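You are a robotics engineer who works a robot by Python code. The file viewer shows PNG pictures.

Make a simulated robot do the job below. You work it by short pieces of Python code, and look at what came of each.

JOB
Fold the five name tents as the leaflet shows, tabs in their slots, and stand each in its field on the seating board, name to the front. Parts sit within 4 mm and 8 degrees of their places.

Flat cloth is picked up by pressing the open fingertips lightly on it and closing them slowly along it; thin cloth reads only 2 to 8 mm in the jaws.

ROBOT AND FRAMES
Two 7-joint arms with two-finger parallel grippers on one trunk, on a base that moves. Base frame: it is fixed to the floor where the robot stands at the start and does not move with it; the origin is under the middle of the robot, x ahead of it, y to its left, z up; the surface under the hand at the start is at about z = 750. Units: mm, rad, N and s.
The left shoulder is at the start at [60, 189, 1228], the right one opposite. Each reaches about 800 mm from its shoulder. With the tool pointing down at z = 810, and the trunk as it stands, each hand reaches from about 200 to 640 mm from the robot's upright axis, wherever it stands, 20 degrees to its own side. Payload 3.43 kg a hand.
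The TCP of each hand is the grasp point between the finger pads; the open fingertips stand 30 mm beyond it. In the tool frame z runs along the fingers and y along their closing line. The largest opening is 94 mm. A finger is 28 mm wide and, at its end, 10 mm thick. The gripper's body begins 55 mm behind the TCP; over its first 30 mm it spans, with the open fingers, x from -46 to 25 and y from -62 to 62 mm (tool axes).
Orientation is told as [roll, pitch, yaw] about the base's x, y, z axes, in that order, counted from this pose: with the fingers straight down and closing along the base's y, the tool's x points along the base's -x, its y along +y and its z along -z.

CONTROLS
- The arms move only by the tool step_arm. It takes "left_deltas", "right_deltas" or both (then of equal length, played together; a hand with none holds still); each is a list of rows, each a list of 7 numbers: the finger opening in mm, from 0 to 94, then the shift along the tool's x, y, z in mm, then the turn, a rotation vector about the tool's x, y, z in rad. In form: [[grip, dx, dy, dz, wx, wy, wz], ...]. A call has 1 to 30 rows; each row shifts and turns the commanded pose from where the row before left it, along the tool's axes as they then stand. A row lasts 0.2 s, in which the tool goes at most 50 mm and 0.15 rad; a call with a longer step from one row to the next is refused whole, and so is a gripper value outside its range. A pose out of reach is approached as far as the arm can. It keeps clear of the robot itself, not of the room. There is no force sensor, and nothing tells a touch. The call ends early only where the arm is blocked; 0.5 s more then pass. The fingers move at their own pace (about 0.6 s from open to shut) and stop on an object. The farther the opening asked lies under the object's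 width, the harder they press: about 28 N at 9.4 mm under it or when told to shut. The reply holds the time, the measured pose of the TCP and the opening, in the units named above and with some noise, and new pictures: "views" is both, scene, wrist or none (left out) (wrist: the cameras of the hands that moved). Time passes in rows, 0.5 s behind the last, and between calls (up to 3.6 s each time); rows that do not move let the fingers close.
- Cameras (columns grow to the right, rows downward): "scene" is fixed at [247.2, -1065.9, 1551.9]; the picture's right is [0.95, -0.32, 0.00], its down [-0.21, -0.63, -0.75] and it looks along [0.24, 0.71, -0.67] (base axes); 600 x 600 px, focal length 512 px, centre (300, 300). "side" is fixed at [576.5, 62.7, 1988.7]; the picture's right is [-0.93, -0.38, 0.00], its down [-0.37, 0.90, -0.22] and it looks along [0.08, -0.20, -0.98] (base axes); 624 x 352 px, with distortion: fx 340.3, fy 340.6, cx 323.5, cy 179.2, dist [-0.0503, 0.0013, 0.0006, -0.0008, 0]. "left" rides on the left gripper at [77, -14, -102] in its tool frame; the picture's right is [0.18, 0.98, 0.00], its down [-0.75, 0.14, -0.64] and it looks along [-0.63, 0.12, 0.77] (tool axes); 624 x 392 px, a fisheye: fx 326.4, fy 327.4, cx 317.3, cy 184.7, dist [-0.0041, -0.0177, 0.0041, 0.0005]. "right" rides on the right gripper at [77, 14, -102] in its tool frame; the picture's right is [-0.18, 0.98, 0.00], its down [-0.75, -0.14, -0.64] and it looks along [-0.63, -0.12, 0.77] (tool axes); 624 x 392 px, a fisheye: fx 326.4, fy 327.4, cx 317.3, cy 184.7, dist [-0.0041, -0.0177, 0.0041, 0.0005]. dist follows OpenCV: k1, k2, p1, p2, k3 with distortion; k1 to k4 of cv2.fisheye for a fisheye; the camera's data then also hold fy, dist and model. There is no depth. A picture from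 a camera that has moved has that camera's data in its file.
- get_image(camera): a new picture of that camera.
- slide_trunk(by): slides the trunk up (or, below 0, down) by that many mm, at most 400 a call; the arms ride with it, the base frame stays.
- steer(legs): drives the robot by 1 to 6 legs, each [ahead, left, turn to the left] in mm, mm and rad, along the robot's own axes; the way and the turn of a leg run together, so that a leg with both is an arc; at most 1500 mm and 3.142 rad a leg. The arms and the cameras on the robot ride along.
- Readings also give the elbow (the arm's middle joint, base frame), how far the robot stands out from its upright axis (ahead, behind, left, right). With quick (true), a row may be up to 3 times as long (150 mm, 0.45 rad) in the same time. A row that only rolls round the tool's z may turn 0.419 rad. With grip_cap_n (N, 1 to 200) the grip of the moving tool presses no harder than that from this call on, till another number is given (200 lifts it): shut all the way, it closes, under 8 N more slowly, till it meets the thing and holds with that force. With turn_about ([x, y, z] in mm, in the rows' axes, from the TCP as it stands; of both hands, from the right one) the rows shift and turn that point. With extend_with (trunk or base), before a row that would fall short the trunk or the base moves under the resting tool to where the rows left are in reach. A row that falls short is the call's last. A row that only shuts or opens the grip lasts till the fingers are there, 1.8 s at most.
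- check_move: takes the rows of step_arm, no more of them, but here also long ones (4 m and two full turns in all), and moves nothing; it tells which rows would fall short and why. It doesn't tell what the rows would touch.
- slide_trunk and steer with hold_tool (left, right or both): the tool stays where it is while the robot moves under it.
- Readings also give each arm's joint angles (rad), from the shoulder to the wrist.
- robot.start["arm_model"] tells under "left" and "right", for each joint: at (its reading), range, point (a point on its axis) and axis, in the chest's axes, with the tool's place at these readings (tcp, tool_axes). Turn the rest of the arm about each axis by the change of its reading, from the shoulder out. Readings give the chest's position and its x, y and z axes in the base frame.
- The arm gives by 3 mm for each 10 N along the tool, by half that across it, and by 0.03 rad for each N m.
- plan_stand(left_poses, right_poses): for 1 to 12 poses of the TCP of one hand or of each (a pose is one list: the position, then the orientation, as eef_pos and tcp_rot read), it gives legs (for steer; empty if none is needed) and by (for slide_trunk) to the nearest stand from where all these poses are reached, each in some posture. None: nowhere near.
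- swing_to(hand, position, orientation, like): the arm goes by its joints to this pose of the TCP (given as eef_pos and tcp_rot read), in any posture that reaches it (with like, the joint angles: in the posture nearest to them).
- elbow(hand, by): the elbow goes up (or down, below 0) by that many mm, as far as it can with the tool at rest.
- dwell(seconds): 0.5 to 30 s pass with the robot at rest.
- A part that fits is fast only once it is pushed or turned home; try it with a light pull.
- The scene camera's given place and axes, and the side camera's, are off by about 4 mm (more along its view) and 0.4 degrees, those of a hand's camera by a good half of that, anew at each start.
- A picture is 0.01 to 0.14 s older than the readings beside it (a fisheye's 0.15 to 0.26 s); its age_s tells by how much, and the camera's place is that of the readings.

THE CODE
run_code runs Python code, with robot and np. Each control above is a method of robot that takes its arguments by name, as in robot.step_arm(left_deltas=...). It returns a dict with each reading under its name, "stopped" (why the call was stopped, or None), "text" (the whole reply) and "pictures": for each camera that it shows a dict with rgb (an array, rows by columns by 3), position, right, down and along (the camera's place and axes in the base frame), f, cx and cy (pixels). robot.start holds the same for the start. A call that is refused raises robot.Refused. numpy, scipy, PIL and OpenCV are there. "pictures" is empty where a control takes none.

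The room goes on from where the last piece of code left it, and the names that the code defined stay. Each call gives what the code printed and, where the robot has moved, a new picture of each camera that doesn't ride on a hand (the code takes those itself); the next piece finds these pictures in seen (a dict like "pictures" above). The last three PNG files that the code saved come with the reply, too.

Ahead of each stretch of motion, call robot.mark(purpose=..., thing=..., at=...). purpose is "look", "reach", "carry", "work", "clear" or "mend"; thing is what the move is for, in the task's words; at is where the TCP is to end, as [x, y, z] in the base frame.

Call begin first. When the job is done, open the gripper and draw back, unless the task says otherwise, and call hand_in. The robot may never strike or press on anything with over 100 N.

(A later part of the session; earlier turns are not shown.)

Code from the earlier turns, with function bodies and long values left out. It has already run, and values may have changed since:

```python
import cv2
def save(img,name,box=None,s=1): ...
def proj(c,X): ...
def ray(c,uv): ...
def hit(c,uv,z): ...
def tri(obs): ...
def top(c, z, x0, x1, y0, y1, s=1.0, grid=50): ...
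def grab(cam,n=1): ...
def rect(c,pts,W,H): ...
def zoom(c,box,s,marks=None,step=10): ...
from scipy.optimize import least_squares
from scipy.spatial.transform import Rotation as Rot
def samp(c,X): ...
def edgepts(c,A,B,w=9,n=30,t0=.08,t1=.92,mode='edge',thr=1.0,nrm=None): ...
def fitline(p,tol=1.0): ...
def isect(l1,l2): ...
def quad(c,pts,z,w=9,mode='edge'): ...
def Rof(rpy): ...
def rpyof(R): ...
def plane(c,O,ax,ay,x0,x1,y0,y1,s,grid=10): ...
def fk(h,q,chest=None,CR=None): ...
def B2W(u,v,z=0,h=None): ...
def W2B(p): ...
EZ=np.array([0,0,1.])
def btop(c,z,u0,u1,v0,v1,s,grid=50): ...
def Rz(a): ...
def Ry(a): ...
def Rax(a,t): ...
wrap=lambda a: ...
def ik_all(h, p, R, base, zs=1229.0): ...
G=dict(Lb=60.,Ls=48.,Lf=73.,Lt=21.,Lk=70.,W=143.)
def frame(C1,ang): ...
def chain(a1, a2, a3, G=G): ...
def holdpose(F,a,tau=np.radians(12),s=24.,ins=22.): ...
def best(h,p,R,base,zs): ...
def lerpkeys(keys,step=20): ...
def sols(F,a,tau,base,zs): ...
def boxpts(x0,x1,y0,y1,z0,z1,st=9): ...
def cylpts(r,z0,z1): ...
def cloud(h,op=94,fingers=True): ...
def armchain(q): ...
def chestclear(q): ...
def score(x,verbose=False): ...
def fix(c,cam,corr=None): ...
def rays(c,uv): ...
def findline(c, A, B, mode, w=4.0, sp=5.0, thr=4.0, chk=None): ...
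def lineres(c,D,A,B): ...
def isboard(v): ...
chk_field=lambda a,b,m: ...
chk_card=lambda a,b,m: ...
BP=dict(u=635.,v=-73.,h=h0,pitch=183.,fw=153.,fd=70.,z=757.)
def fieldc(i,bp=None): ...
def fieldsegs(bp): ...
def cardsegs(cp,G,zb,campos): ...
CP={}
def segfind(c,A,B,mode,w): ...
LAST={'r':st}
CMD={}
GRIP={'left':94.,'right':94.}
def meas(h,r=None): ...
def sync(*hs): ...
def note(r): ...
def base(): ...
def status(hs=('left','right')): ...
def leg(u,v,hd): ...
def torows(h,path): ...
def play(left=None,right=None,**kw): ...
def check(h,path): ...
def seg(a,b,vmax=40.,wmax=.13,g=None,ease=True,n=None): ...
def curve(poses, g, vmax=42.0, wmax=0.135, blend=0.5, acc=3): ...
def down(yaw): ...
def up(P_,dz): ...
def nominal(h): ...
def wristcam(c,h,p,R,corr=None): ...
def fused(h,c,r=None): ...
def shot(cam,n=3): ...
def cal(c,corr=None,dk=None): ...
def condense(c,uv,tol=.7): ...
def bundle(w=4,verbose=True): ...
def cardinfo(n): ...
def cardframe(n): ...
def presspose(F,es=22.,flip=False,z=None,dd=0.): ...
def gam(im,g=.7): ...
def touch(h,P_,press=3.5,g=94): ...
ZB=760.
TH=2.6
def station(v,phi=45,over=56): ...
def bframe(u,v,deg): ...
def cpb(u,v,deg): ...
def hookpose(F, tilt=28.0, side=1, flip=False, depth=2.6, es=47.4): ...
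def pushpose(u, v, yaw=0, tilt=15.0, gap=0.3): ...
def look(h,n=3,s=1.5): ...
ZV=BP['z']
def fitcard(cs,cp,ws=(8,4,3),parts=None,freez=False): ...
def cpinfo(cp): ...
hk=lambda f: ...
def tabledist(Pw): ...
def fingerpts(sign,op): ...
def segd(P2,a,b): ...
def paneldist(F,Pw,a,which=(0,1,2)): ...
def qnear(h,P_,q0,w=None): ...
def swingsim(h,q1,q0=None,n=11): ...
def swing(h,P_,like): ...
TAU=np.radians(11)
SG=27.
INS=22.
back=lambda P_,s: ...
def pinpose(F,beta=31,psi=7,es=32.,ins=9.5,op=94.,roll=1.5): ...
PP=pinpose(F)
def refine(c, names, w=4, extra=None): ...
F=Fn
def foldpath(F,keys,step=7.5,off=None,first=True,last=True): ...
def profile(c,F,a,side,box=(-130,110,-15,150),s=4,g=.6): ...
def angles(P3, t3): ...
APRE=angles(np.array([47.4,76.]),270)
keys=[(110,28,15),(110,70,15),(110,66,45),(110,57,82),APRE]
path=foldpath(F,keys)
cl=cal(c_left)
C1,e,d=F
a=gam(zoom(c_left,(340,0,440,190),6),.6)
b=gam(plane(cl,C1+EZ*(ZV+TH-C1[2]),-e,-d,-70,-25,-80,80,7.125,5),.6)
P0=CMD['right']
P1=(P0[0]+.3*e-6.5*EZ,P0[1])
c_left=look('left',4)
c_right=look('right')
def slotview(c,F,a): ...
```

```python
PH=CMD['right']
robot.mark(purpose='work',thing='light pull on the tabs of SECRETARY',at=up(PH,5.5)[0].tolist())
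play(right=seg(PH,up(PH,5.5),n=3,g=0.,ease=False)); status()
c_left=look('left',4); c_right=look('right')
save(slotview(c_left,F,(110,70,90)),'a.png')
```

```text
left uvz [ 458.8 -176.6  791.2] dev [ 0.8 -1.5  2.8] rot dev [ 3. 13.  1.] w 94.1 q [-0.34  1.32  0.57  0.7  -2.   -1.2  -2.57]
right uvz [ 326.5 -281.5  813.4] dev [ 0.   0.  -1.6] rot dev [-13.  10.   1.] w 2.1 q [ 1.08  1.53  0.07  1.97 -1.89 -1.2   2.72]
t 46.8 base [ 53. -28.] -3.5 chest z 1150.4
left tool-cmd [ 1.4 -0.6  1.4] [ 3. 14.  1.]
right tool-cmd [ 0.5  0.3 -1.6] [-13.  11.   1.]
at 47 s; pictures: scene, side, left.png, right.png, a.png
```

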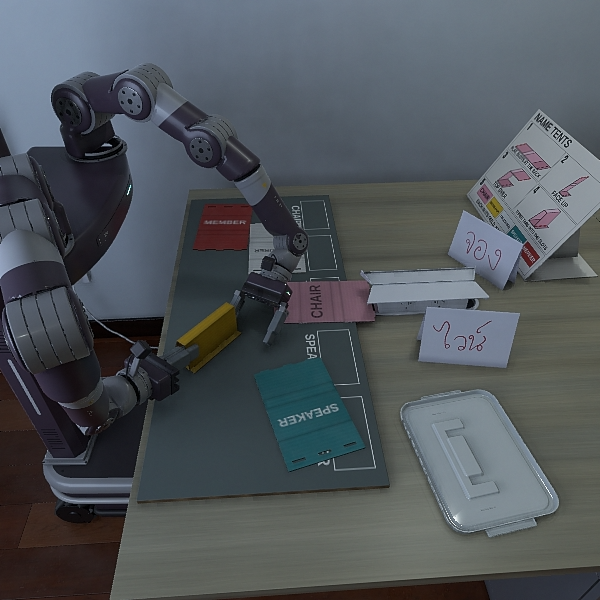

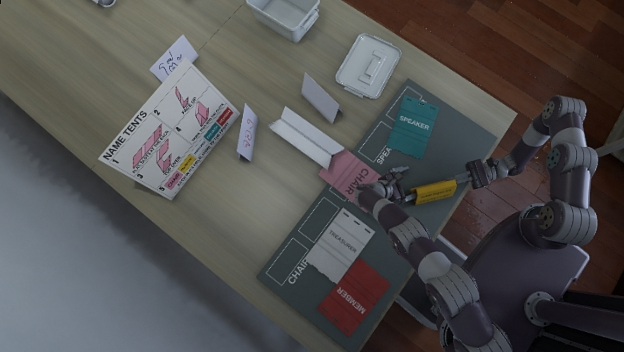

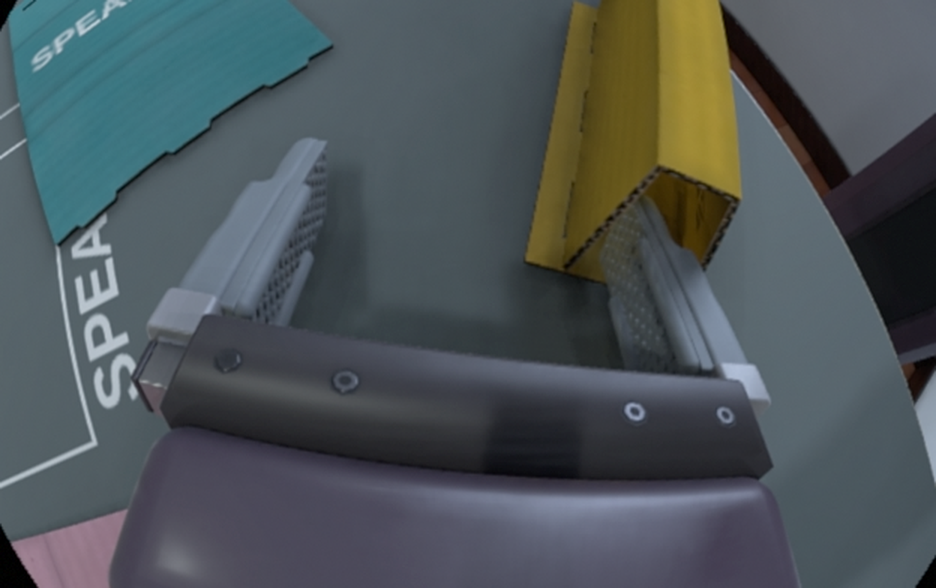

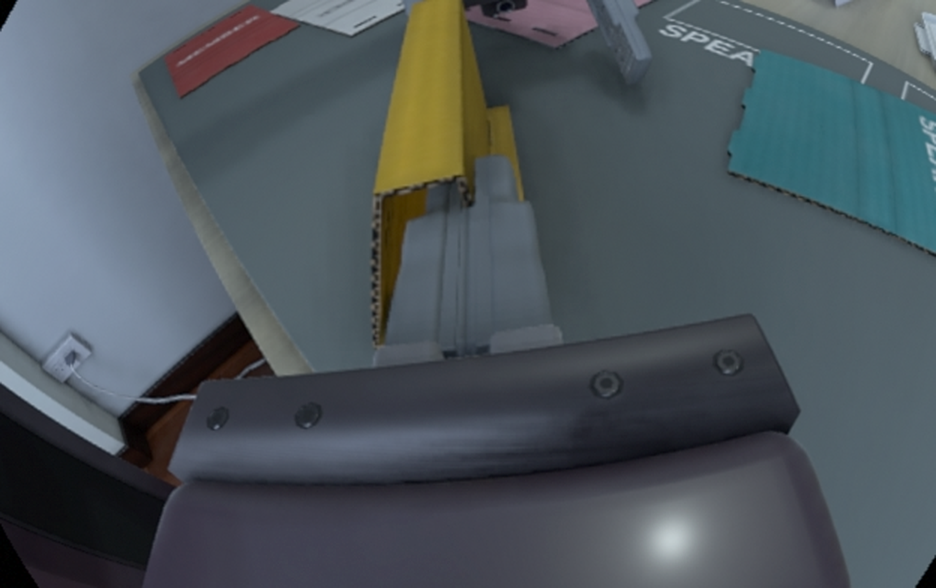

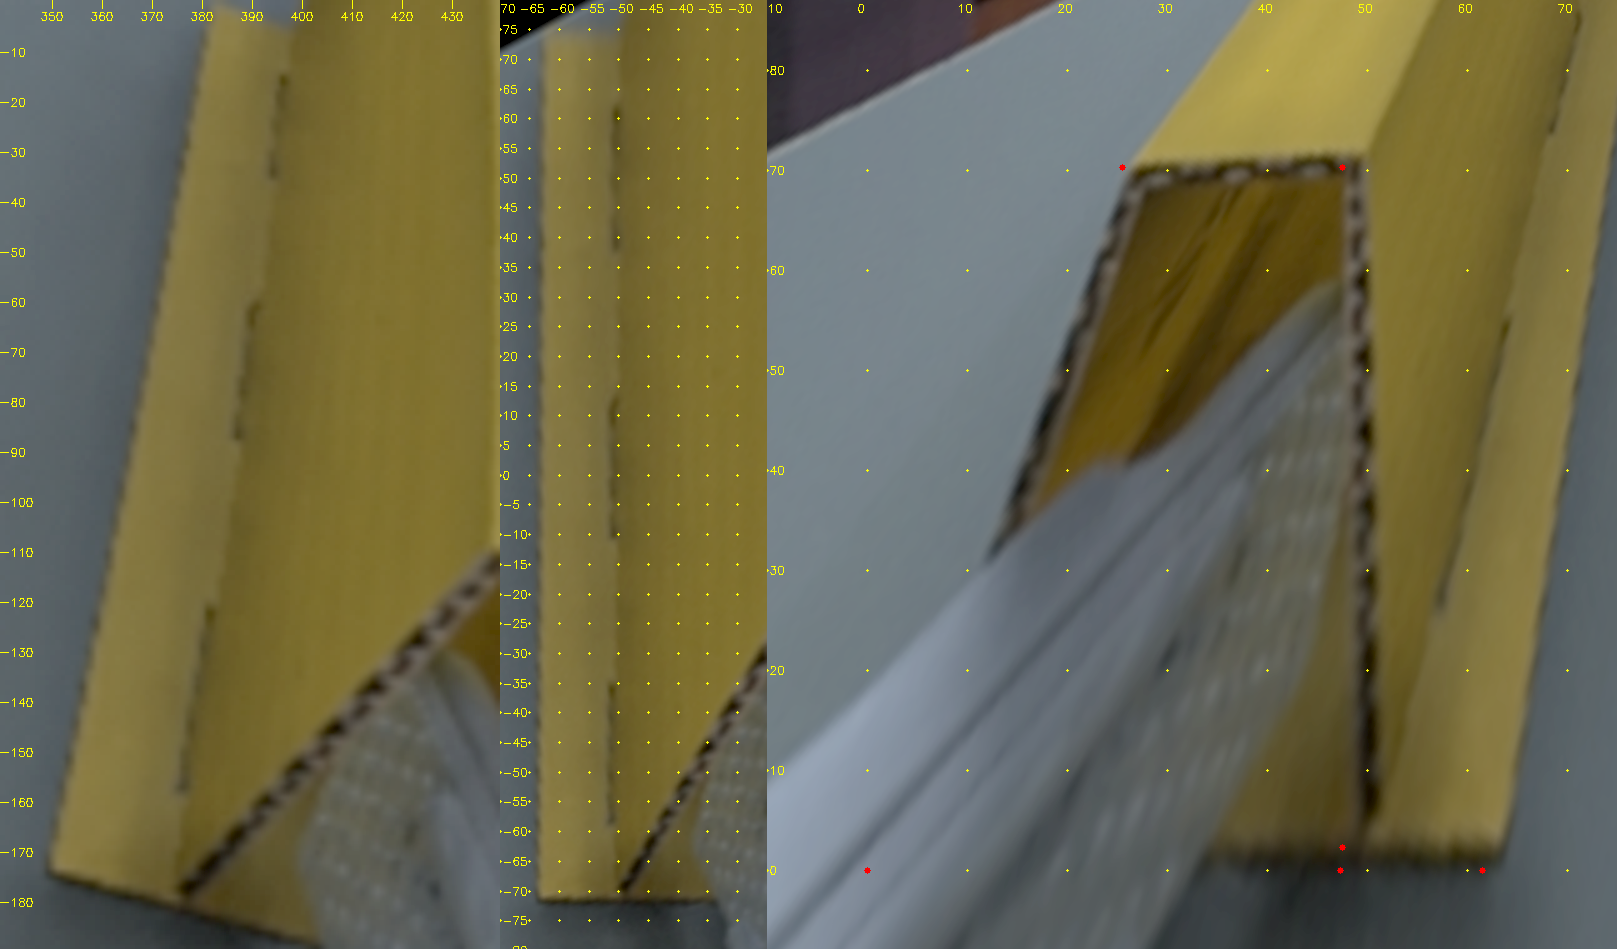

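```python
TENTS={}
def tentdist(Pw,f):
    C1,e,d=f; Q_=Pw-C1; a=Q_@e; b=np.abs(Q_@d); z=Q_[:,2]
    return np.sqrt(np.maximum(np.maximum(-2-a,a-62),0)**2+np.maximum(b-72,0)**2+np.maximum(z-72,0)**2).min()
def clear(Pw,skip=()): return min([tabledist(Pw)]+[tentdist(Pw,f) for n,f in TENTS.items() if n not in skip])
def swingsim(h,q1,q0=None,n=15):
    r=LAST['r']; q0=np.array(r[h+'_joint angles'] if q0 is None else q0[:7]); out=[]
    for t in np.linspace(0,1,n):
        p,R,_=fk(h,q0+t*(np.array(q1[:7])-q0),np.array(r['chest position']),np.array(r['chest axes']).T); Pw=cloud(h,GRIP[h])@R.T+p
        out.append(np.r_[W2B(p),Pw[:,2].min(),clear(Pw)])
    return np.round(out)
def pathclear(h,path,skip=()): return np.round([clear(cloud(h,g)@R.T+p,skip) for p,R,g in path])
EG=33.1; ZG=ZB+72.7-20+30
def topgrip(F,sgn=1):
    C1,e,d=F; x=sgn*d; p=C1+EG*e; p[2]=ZG; return p,np.array([x,np.cross(-EZ,x),-EZ]).T
def fieldframe(i): 
    c=fieldc(i); f=frame([c[0],c[1],ZB+TH/2],BP['h']); return frame(f[0]-30.5*f[1],BP['h'])
TENTS['SECRETARY']=F
TG=topgrip(F); QD=[-.6,.6,.5,1.6,0,.45,-1.7]
for dz0,dz1 in ((60,60),(80,60),(100,70)):
    S=up(back(PP,45),dz0); q0=qnear('left',S,LAST['r']['left_joint angles']); q1=qnear('left',up(TG,dz1),QD)
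    print(np.round(q0,2),np.round(q1,2)); print(swingsim('left',q1,q0).T)
for i in range(3): print(np.round(qnear('left',topgrip(fieldframe(i)),QD),2) if len(ik_all('left',*topgrip(fieldframe(i)),base(),1150)) else None)
```

```text
[-0.26  1.03  0.64  0.89 -2.07 -1.25 -2.56  0.44] [-0.93  0.7   0.41  1.44 -0.    0.59 -1.27  0.37]
[[ 475.  496.  515.  533.  547.  558.  563.  562.  555.  540.  518.  488.  452.  410.  363.]
 [-143. -175. -202. -223. -239. -249. -254. -255. -252. -247. -240. -232. -225. -218. -212.]
 [ 874.  879.  885.  891.  896.  900.  902.  902.  901.  898.  896.  894.  893.  896.  902.]
 [ 845.  851.  854.  857.  859.  858.  856.  853.  849.  845.  843.  844.  848.  857.  872.]
 [  28.   18.   46.   70.   77.   94.   96.   93.   89.   83.   72.   42.   15.   24.   41.]]
[-0.26  0.98  0.59  0.98 -2.07 -1.25 -2.56  0.44] [-0.93  0.7   0.41  1.44 -0.    0.59 -1.27  0.37]
[[ 475.  495.  514.  532.  546.  556.  561.  560.  553.  538.  516.  487.  451.  410.  363.]
 [-143. -175. -202. -223. -238. -248. -253. -253. -251. -245. -239. -231. -224. -217. -212.]
 [ 894.  898.  902.  907.  910.  913.  913.  912.  909.  905.  901.  898.  896.  897.  902.]
 [ 865.  870.  872.  873.  873.  871.  868.  863.  858.  852.  849.  848.  851.  858.  872.]
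 [  41.   37.   57.   83.   89.  104.  108.  103.   98.   88.   77.   42.   17.   25.   41.]]
[-0.26  0.9   0.65  0.96 -2.08 -1.27 -2.53  0.47] [-0.93  0.64  0.49  1.39 -0.    0.63 -1.27  0.33]
[[ 475.  496.  515.  533.  548.  559.  564.  564.  557.  542.  520.  490.  453.  411.  363.]
 [-143. -176. -203. -224. -240. -249. -254. -254. -251. -246. -239. -231. -224. -217. -212.]
 [ 914.  918.  922.  927.  931.  933.  933.  931.  927.  922.  916.  911.  908.  908.  912.]
 [ 885.  890.  893.  894.  894.  892.  888.  882.  875.  868.  863.  861.  862.  869.  882.]
 [  58.   56.   74.   99.  107.  121.  128.  122.  115.  101.   87.   51.   29.   36.   50.]]
[ 0.33  1.19  0.22  0.9  -0.    0.84 -1.84  0.12]
[-0.02  1.09  0.31  0.97 -0.    0.77 -1.49  0.19]
None
at 47 s; pictures: none, as the robot has not moved
```

```python
def unwind(F,Fn,P0,n=36):
    # from the withdrawn pose back to the waiting pose for the next card
    W_=up(back(holdpose(Fn,(0,0,0),TAU,SG,INS),42),90); out=[]
    ts=np.cumsum(np.minimum(1,np.minimum(np.arange(n)+1,n-np.arange(n))/2.5)); ts=ts/ts[-1]
    Ra=holdpose(F,(110,70,90),TAU,SG,INS)[1]; rv=Rot.from_matrix(P0[1]@Ra.T).as_rotvec(); rw=Rot.from_matrix(W_[1]@holdpose(F,(0,0,0),TAU,SG,INS)[1].T).as_rotvec()
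    for t in ts:
        R=Rot.from_rotvec(rv*(1-t)+rw*t).as_matrix()@holdpose(F,(270*(1-t),0,0),TAU,SG,INS)[1]
        s=min(1,t*1.5); s=3*s*s-2*s**3; p=P0[0]+(W_[0]-P0[0])*(.5*s+.5*t)+EZ*30*np.sin(np.pi*min(1,t*1.15))
        out.append((p,R,30.))
    return out
FS=station(-185,43)
N_=up(PH,2.7); Wd=back(N_,42)
rel=[N_+(0.,),N_+(10.,),N_+(10.,)]+seg(N_,Wd,vmax=18,g=10.)
RQ=unwind(F,FS,Wd)
print(pathclear('right',RQ)); print(robot.check_move(right_deltas=torows('right',[N_+(10.,),Wd+(10.,)]+RQ[1::2]))['text'])
robot.mark(purpose='clear',thing='folded SECRETARY tent',at=Wd[0].tolist())
play(right=rel)
def take(n):
    global RQ
    out=RQ[:n]; RQ=RQ[n:]; return out or None
L0=up(CMD['left'],4); S=up(back(L0,45),100)
pl=[L0+(94.,)]+curve([L0,back(L0,45),S],94,vmax=30,blend=.25)
play(pl,take(len(pl))); status()
sc=shot('scene'); save(gam(zoom(sc,(150,270,290,390),8),.7),'a.png'); c_left=look('left')
```

```text
[16. 16. 16. 15. 15. 15. 14. 15. 16. 16. 17. 17. 19. 23. 28. 34. 41. 48. 54. 59. 63. 66. 68. 70. 72. 74. 71. 63. 56. 53. 53. 54. 54. 60. 69. 75.]
every row is in reach
left uvz [ 477.7 -140.6  916.5] dev [-0.6  1.7  0.9] rot dev [ 3. -2.  4.] w 94.1 q [-0.26  0.88  0.66  0.96 -2.08 -1.27 -2.53]
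right uvz [ 272.5 -287.3  848.3] dev [-0.3  0.4  0.6] rot dev [ 1. -1. -0.] w 30.0 q [ 1.42  1.46  0.21  2.03 -2.06 -1.17  1.66]
t 50.9 base [ 53. -28.] -3.5 chest z 1151.3
left tool-cmd [-0.2  2.3  0.4] [ 4. -2.  3.]
at 51 s; pictures: scene, side, a.png, left.png
```

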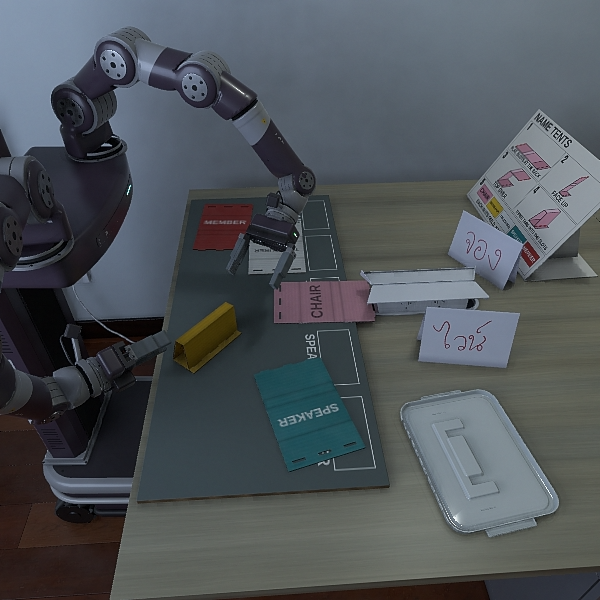

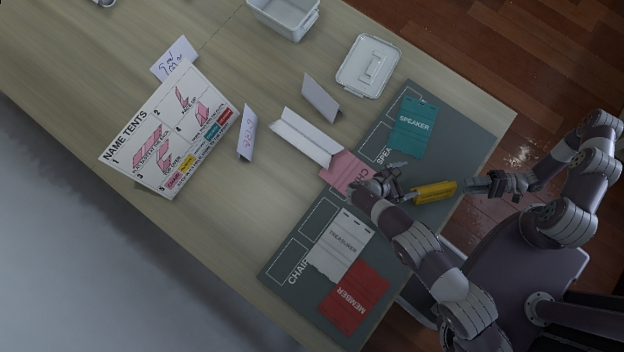

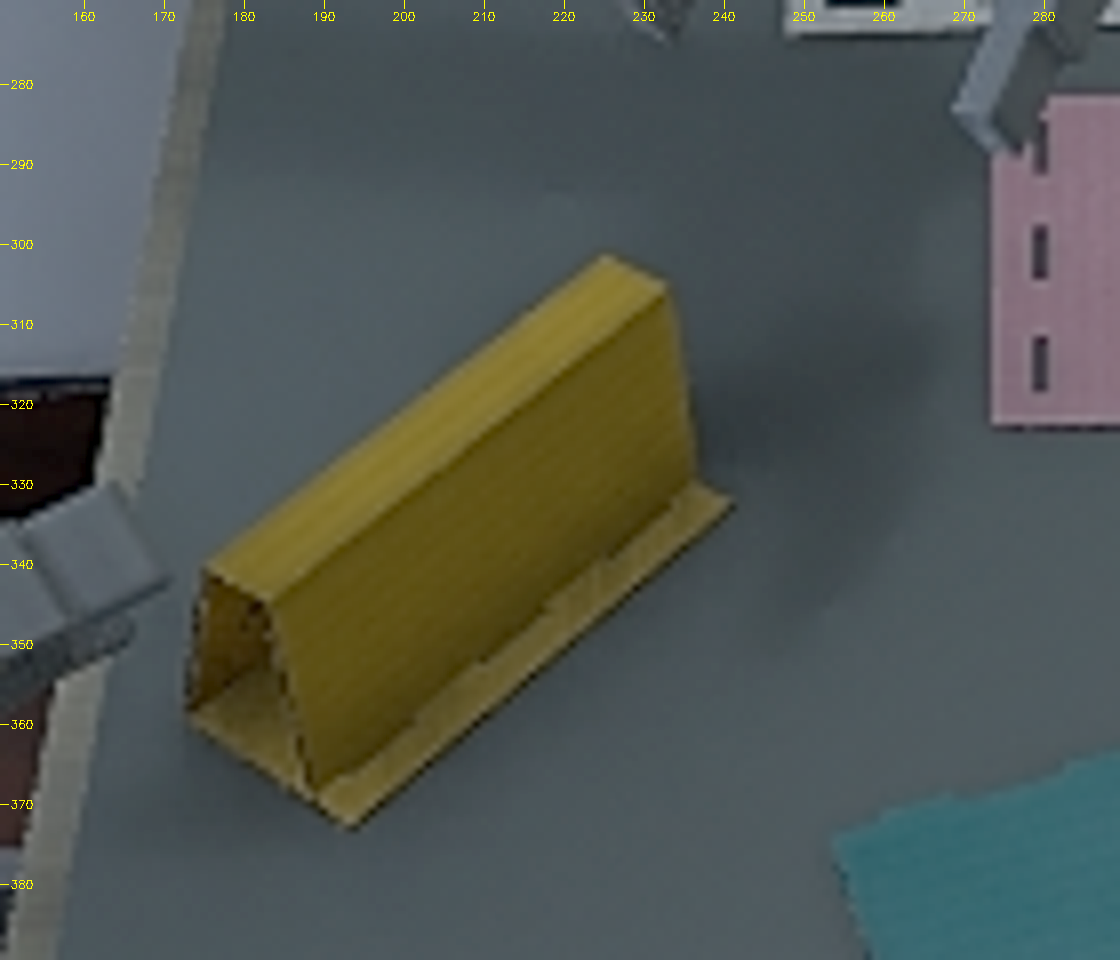

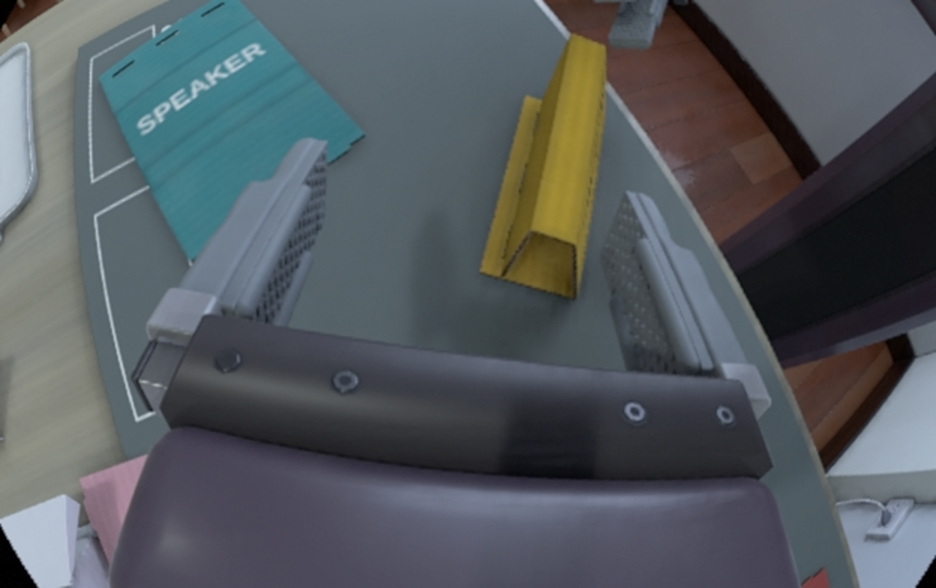

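```python
PROF=np.array([(-1.4,.6),(24.8,71.8),(48.6,72.3),(48.6,2.4),(61.5,2.4),(61.5,0.)])
def tentverts(cp,dz=0.):
    e=np.array([np.cos(cp[2]),np.sin(cp[2]),0]); d=np.array([-e[1],e[0],0]); C=np.array([cp[0],cp[1],ZV+dz])
    return np.array([[C+a*e+z*EZ+s*G['W']/2*d for a,z in PROF] for s in (1,-1)])
TEDG=[((0,k),(1,k)) for k in range(6)]+[((s,k),(s,(k+1)%6)) for s in (0,1) for k in (0,1,2,3,5)]
def silh(cf,cp,dz):
    V=tentverts(cp,dz); H,W=cf['rgb'].shape[:2]; S=4; m=np.zeros((H*S,W*S),np.uint8)
    def poly(P_):
        D=np.vstack([np.linspace(P_[i],P_[(i+1)%len(P_)],8,endpoint=False) for i in range(len(P_))]); cv2.fillPoly(m,[np.round((proj(cf,D)+.5)*S-.5).astype(np.int32)],1)
    poly(V[0]); poly(V[1])
    for k in range(6): poly([V[0,k],V[1,k],V[1,(k+1)%6],V[0,(k+1)%6]])
    out=[]
    for i,(a,b) in enumerate(TEDG):
        ts=np.linspace(.05,.95,19); X=V[a]+ts[:,None]*(V[b]-V[a]); p=proj(cf,X); t=proj(cf,X+1e-3*(V[b]-V[a]))-p; t/=np.linalg.norm(t,axis=1)[:,None]; n=np.c_[-t[:,1],t[:,0]]
        def at(q): q=np.round((q+.5)*S-.5).astype(int); return m[np.clip(q[:,1],0,H*S-1),np.clip(q[:,0],0,W*S-1)]
        ok=at(p+.45*n)!=at(p-.45*n)
        if ok.sum()>=5: out.append((i,ts[ok].min(),ts[ok].max()))
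    return out
def fittent(cs,cp,ws=(6,4,3),freez=False,dz=0.,draw=None):
    cp=np.array(cp,float)
    for w in ws:
        obs=[]; V=tentverts(cp,dz); UV=[]
        for cf in cs:
            UV.append([])
            for i,t0,t1 in silh(cf,cp,dz):
                A,B=V[TEDG[i][0]],V[TEDG[i][1]]; uv=findline(cf,A+t0*(B-A),A+t1*(B-A),'edge',w,3.5,3,chk_card); o=condense(cf,uv)
                if o: obs.append((cf,i,o[0],o[1]/.45)); UV[-1]+=list(uv)
        c0=cp.copy(); z0=dz
        def res(x):
            V=tentverts(x[:3],x[3] if freez else z0)
            return np.concatenate([lineres(cf,D,V[TEDG[i][0]],V[TEDG[i][1]])*wt for cf,i,D,wt in obs]+[(x[:3]-c0)/[20,20,.2],(x[3:]-z0)/2])
        s=least_squares(res,np.r_[cp,dz],loss='cauchy',f_scale=2,x_scale=[1,1,.01,1]); cp=s.x[:3]; dz=s.x[3]
    if draw:
        ims=[]
        for cf,uv in zip(cs,UV):
            V=tentverts(cp,dz); p=proj(cf,V.reshape(-1,3)); H,W=cf['rgb'].shape[:2]
            lo=np.maximum(p.min(0)-15,0).astype(int); hi=np.minimum(p.max(0)+15,[W,H]).astype(int); sc_=min(700/(hi-lo))
            im=gam(zoom(cf,(*lo,*hi),sc_,step=20),.7).copy()
            for a,b in TEDG: cv2.polylines(im,[np.round((proj(cf,np.linspace(V[a],V[b],12))+.5-lo)*sc_).astype(np.int32)],False,(0,255,255),1)
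            for q in uv: cv2.circle(im,tuple(np.round((q+.5-lo)*sc_).astype(int).tolist()),2,(255,0,0),-1)
            ims.append(np.pad(im,((0,701-im.shape[0]),(0,4),(0,0))))
        save(np.hstack(ims),draw)
    return cp,len(obs),round(float(np.sqrt(np.mean(s.fun**2))),2),round(float(dz),2)
def show(out): print(cpinfo(out[0]),out[1:]); return out[0]
sd=shot('side')
for c in (sc,sd,c_left): show(fittent([cal(c)],CP['SECRETARY']))
cp=show(fittent([cal(c) for c in (sc,sd,c_left)],CP['SECRETARY'],draw='a.png'))
CP['SECRETARY']=cp; F=cardframe('SECRETARY'); TENTS['SECRETARY']=F; TG=topgrip(F)
robot.mark(purpose='reach',thing='ridge of the SECRETARY tent',at=TG[0].tolist())
swing('left',up(TG,70),QD); status(['left']); c_left=look('left')
show(fittent([cal(c_left)],cp,freez=True,draw='b.png'))
```

```text
([340.5, -186.9], -41.2) (7, 0.26, 0.0)
([340.7, -188.9], -41.4) (6, 0.15, 0.0)
([340.7, -189.7], -41.1) (6, 0.59, 0.0)
([340.8, -189.4], -41.1) (19, 0.79, 0.0)
left swing clearance 30.0 [-0.93  0.64  0.5   1.38 -0.    0.63 -1.3   0.33]
left uvz [ 365.4 -211.2  912.5] dev [-0.4 -0.  -0.2] rot dev [5. 1. 1.] w 94.1 q [-0.92  0.65  0.45  1.42  0.    0.63 -1.3 ]
t 53.6 base [ 53. -28.] -3.5 chest z 1149.4
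left tool-cmd [-0.3  0.2 -0.6] [3. 1. 2.]
([338.0, -190.3], -41.5) (5, 0.55, -3.49)
at 54 s; pictures: scene, side, a.png, left.png, b.png
```

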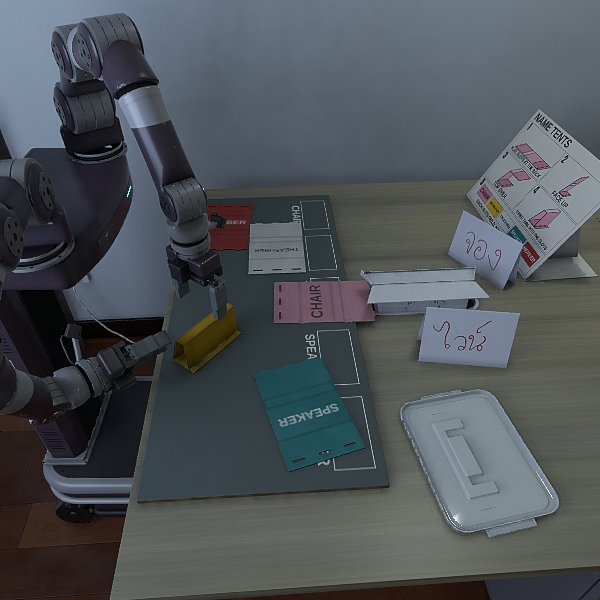

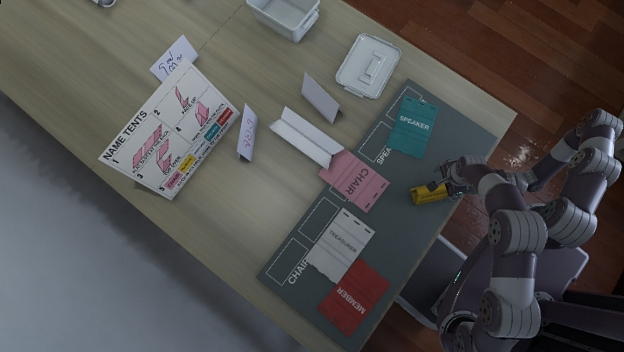

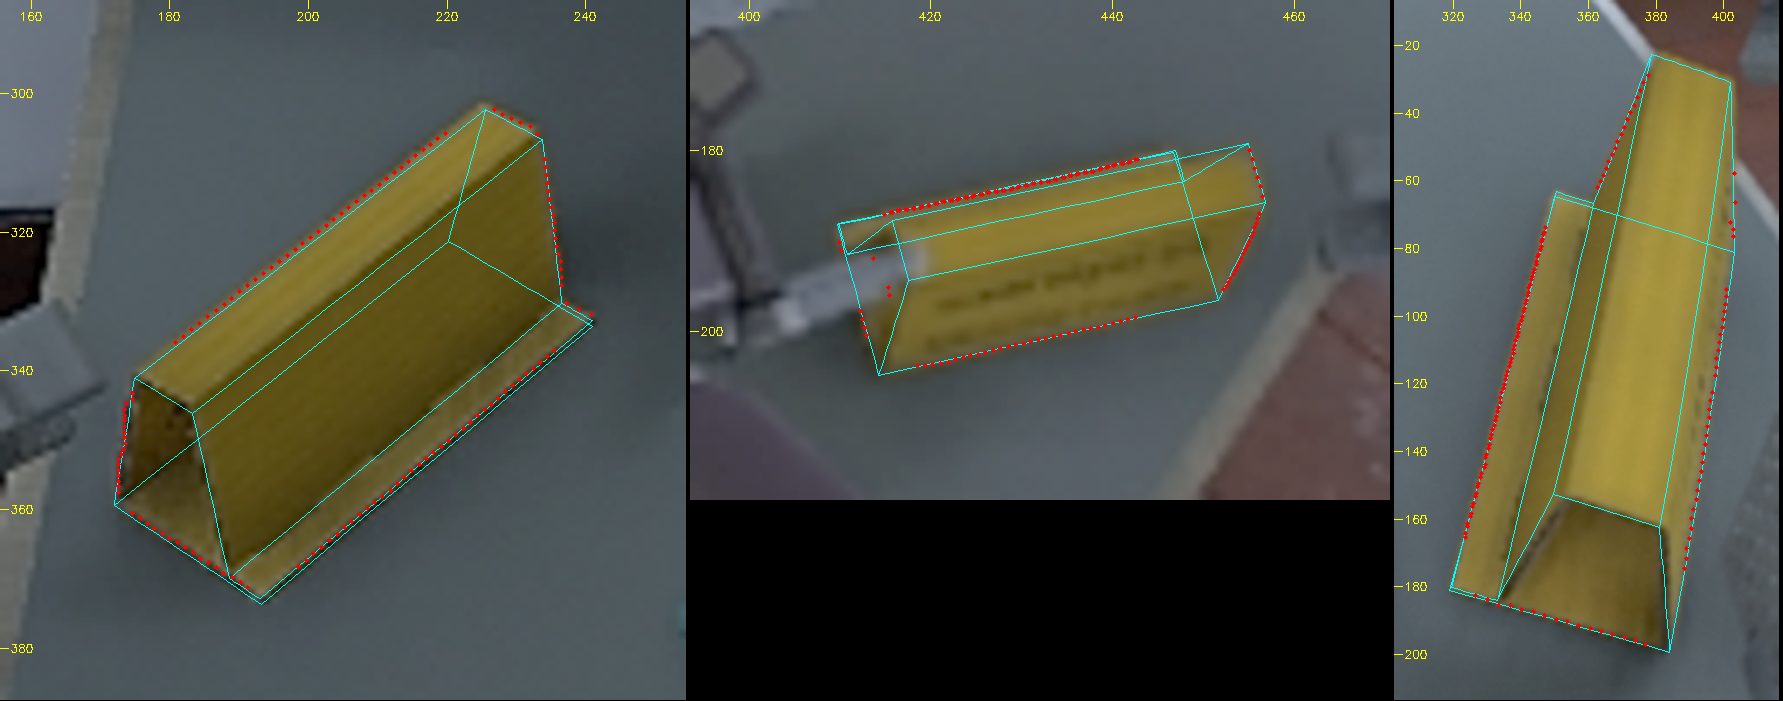

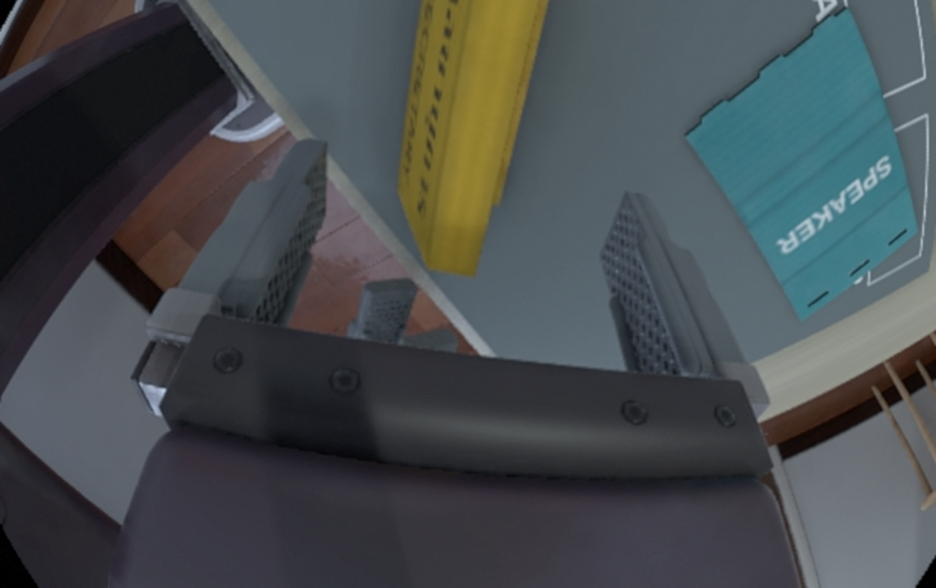

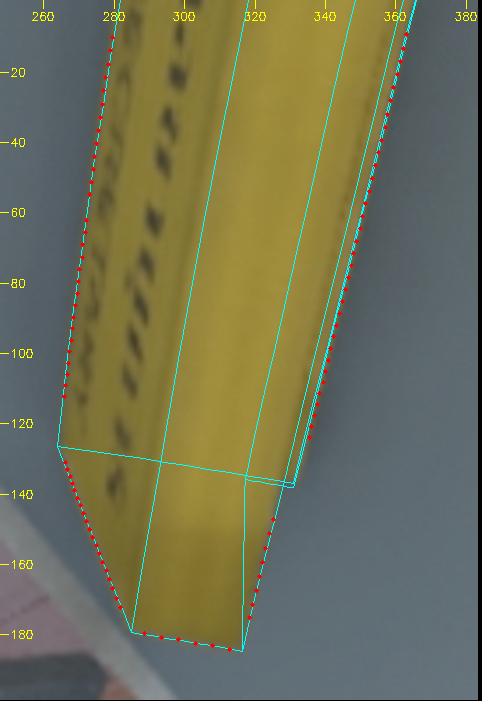

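```python
pl=curve([CMD['left'],TG],(94,44),vmax=25)
play(pl,take(len(pl)))
play(left=[CMD['left']+(0.,)],grip_cap_n=8); status(['left'])
c_left=look('left'); sc=shot('scene')
show(fittent([cal(c_left)],cp,draw='b.png')); show(fittent([cal(sc)],cp,draw='a.png'))
```

```text
left uvz [ 366.2 -211.2  843.5] dev [ 0.4 -0.   0.8] rot dev [ 2.  2. -0.] w 31.3 q [-0.92  0.83  0.48  1.34  0.01  0.5  -1.32]
t 56.4 base [ 53. -28.] -3.5 chest z 1155.4
left tool-cmd [0.5 0.2 0.3] [1. 3. 0.]
([340.9, -189.5], -41.1) (2, 2.25, 0.0)
([341.3, -188.1], -41.2) (7, 0.24, 0.0)
at 56 s; pictures: scene, side, left.png, b.png, a.png
```

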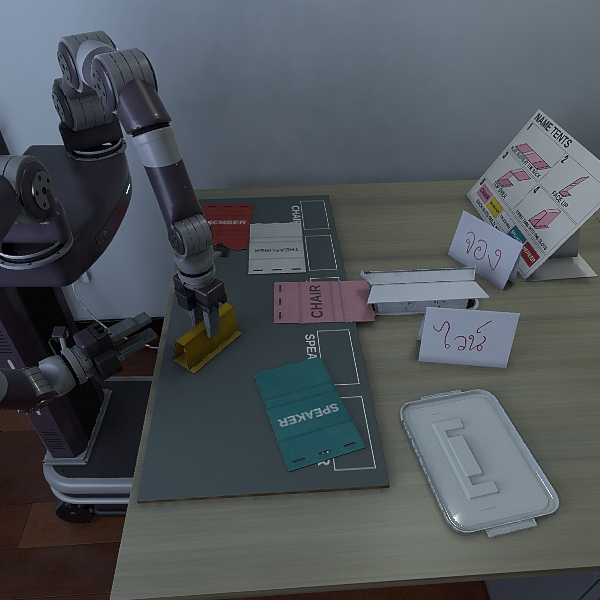

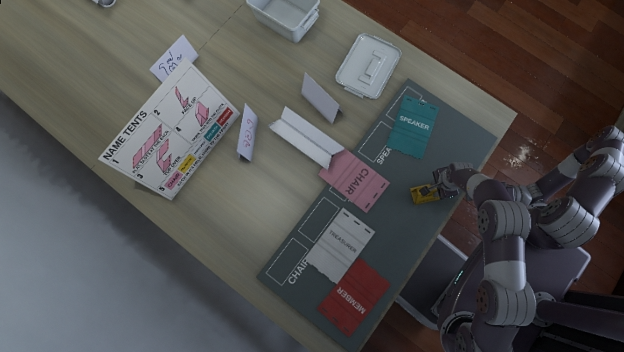

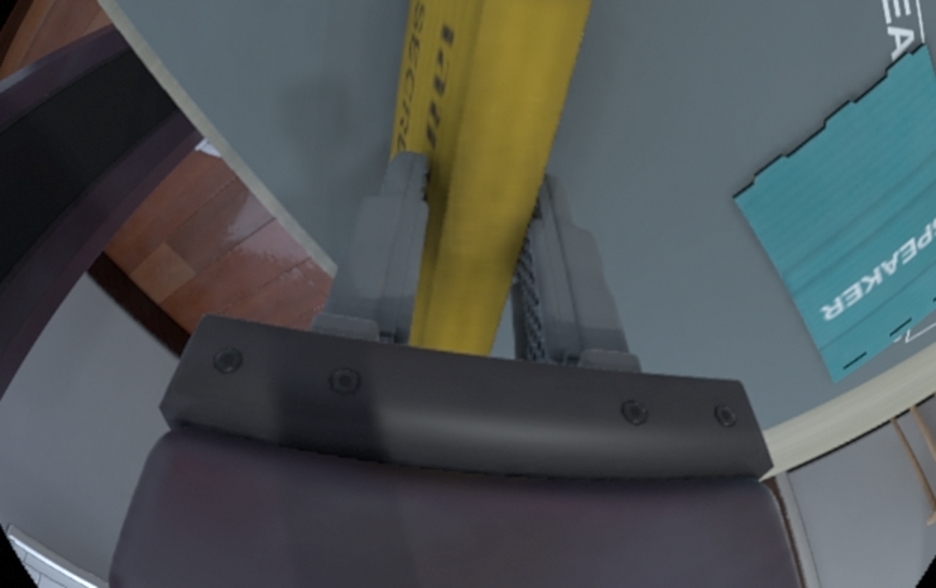

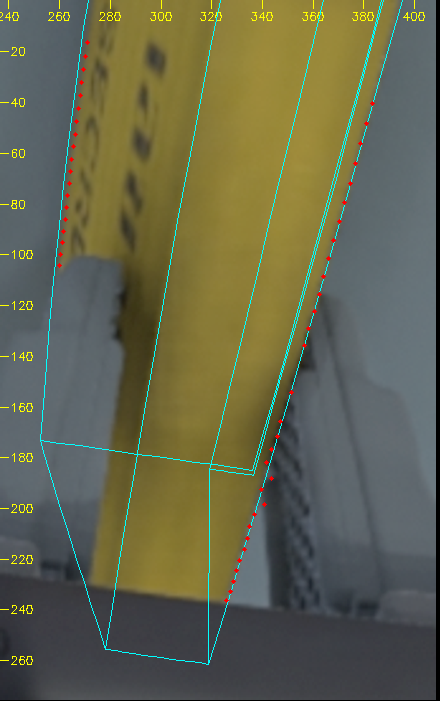

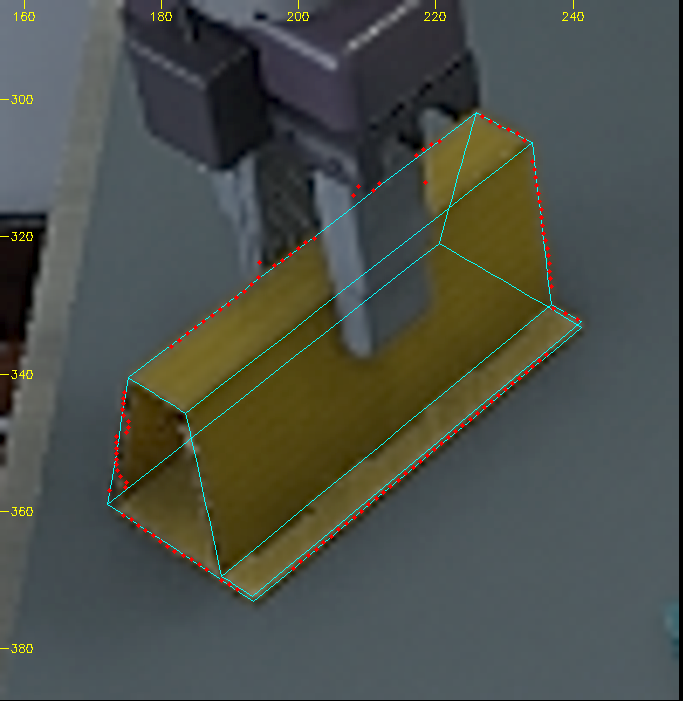

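```python
FF=fieldframe(1); TF=topgrip(FF); print(cpinfo(np.r_[FF[0][:2],BP['h']]))
pl=curve([CMD['left'],up(CMD['left'],35),up(TF,35),up(TF,5)],0.,vmax=42,blend=.4)
print(len(pl),check('left',pl),np.round([p[2]-ZG for p,R,g in pl]))
robot.mark(purpose='carry',thing='SECRETARY tent to its field',at=TF[0].tolist())
play(pl,take(len(pl))); status()
c_left=look('left'); sc=shot('scene'); sd=shot('side')
refine(c_left,[])
cp0=np.r_[FF[0][:2],BP['h']]
show(fittent([cal(sc)],cp0,dz=5.)); show(fittent([cal(c_left)],cp0,dz=5.)); show(fittent([cal(sd)],cp0,dz=5.))
show(fittent([cal(c) for c in (sc,sd,c_left)],cp0,dz=5.,draw='a.png'))
```

```text
([605.4, 114.5], -0.1)
14 every row is in reach [13. 33. 35. 35. 35. 35. 35. 35. 35. 35. 35. 34. 18.  5.]
left uvz [637.2 114.  848.5] dev [-1.3 -0.5  0.8] rot dev [-1. -1. -2.] w 31.3 q [-0.02  1.08  0.3   1.    0.    0.76 -1.5 ]
right uvz [ 192.2 -211.7  859.9] dev [ 0.4 -0.   0.9] rot dev [-1.  4.  2.] w 30.0 q [ 1.71  1.55  0.44  1.8  -2.65 -1.16 -0.75]
t 59.7 base [ 53. -28.] -3.5 chest z 1155.3
left tool-cmd [-1.4 -0.3 -0.3] [-1. -1. -2.]
refine 1 [-0.  0.  0.] [0.  0.  0.3] 0.16
([607.5, 108.2], -3.2) (6, 1.94, 5.0)
([603.9, 123.9], -0.2) (3, 0.79, 5.0)
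([608.9, 113.4], -1.0) (8, 1.82, 5.0)
([604.3, 112.0], 0.5) (18, 2.67, 5.0)
at 60 s; pictures: scene, side, left.png, a.png
```

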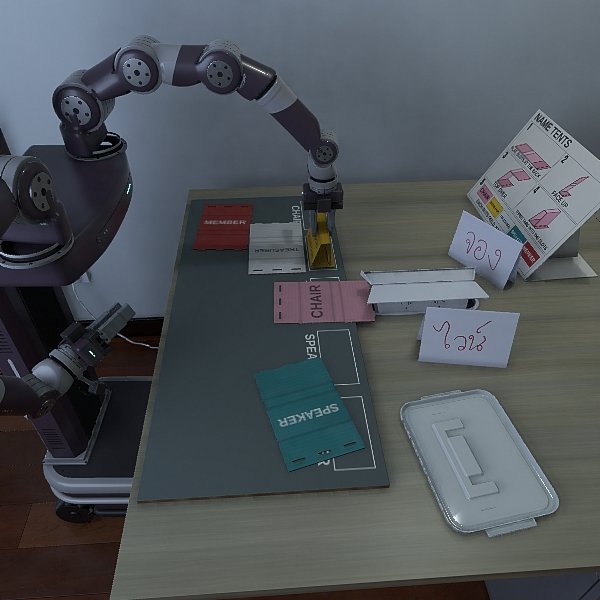

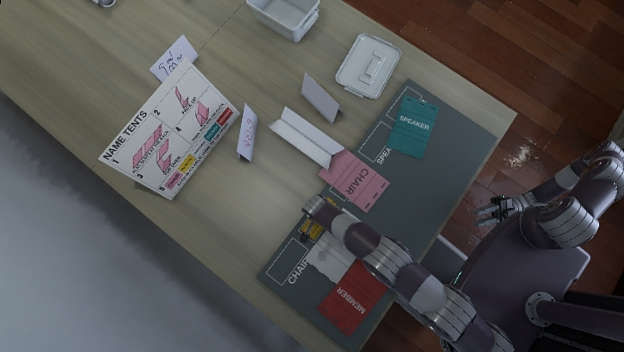

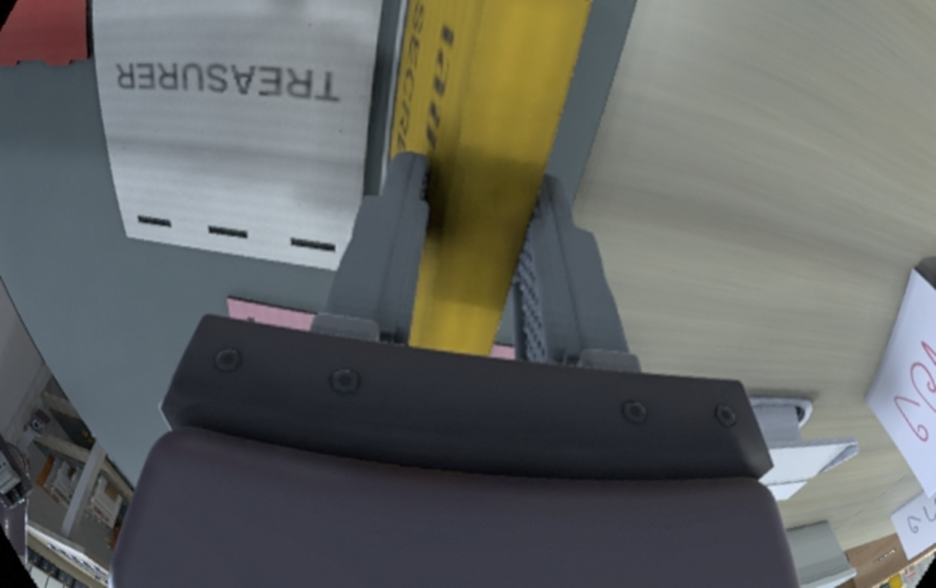

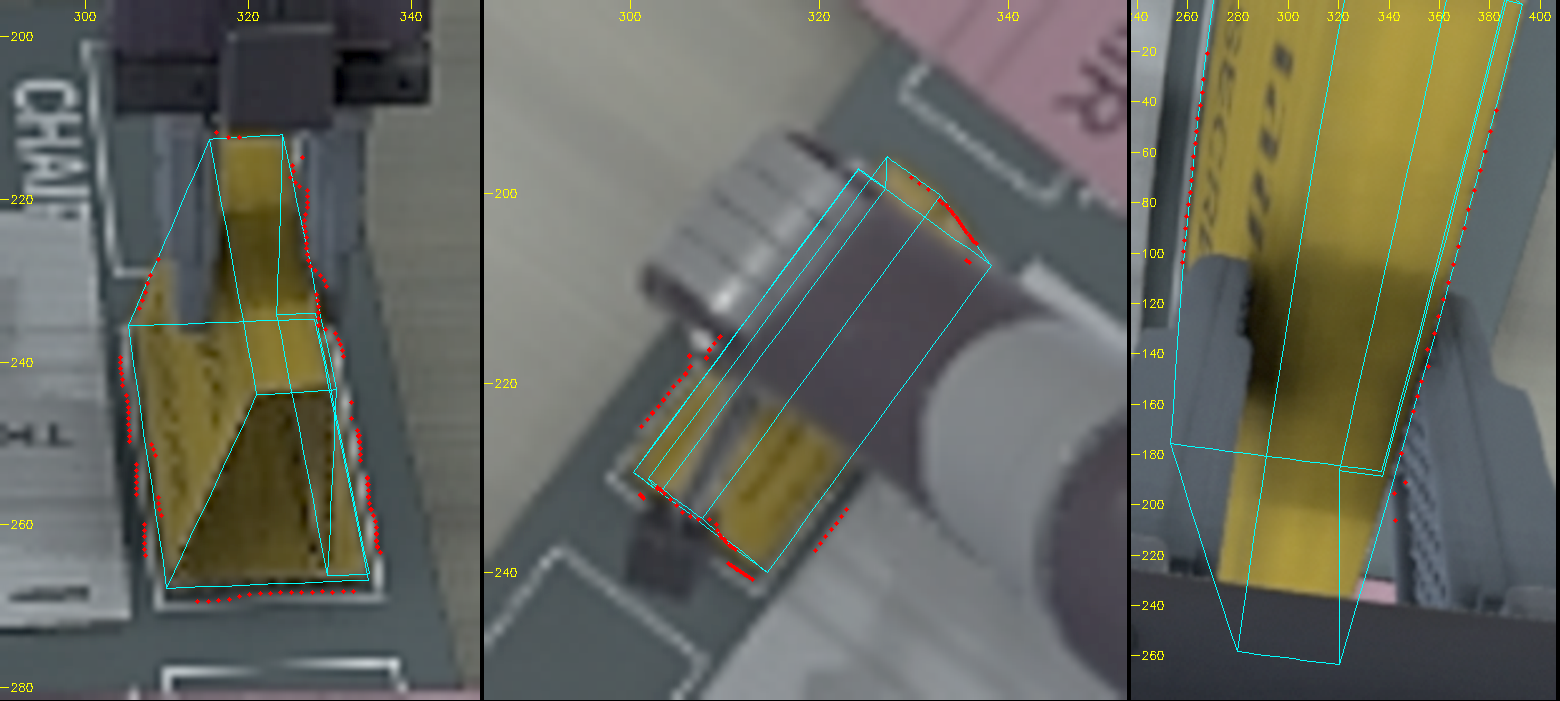

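```python
def fieldview(cs,i,dz=0.,s=4.5,g=.7):
    c0=fieldc(i); e=B2W(1,0,0,BP['h']); d=B2W(0,1,0,BP['h']); ims=[]
    for c in cs:
        im=gam(plane(cal(c),c0+EZ*dz,-d,e,-100,100,-55,60,s,10),g).copy()
        f=lambda x,y:(int((x+100)*s),int((60-y)*s))
        for x,y in ((1,1),(1,-1),(-1,1),(-1,-1)):
            cv2.drawMarker(im,f(x*BP['fw']/2,y*BP['fd']/2),(255,0,0),cv2.MARKER_CROSS,9); cv2.drawMarker(im,f(x*G['W']/2,y*31),(0,255,255),cv2.MARKER_CROSS,9)
        ims.append(im)
    return np.vstack(ims)
save(np.hstack([fieldview([c_left,sc,sd],1,0,3.8),fieldview([c_left,sc,sd],1,6,3.8)]),'a.png')
```

```text
at 60 s; pictures: a.png
```

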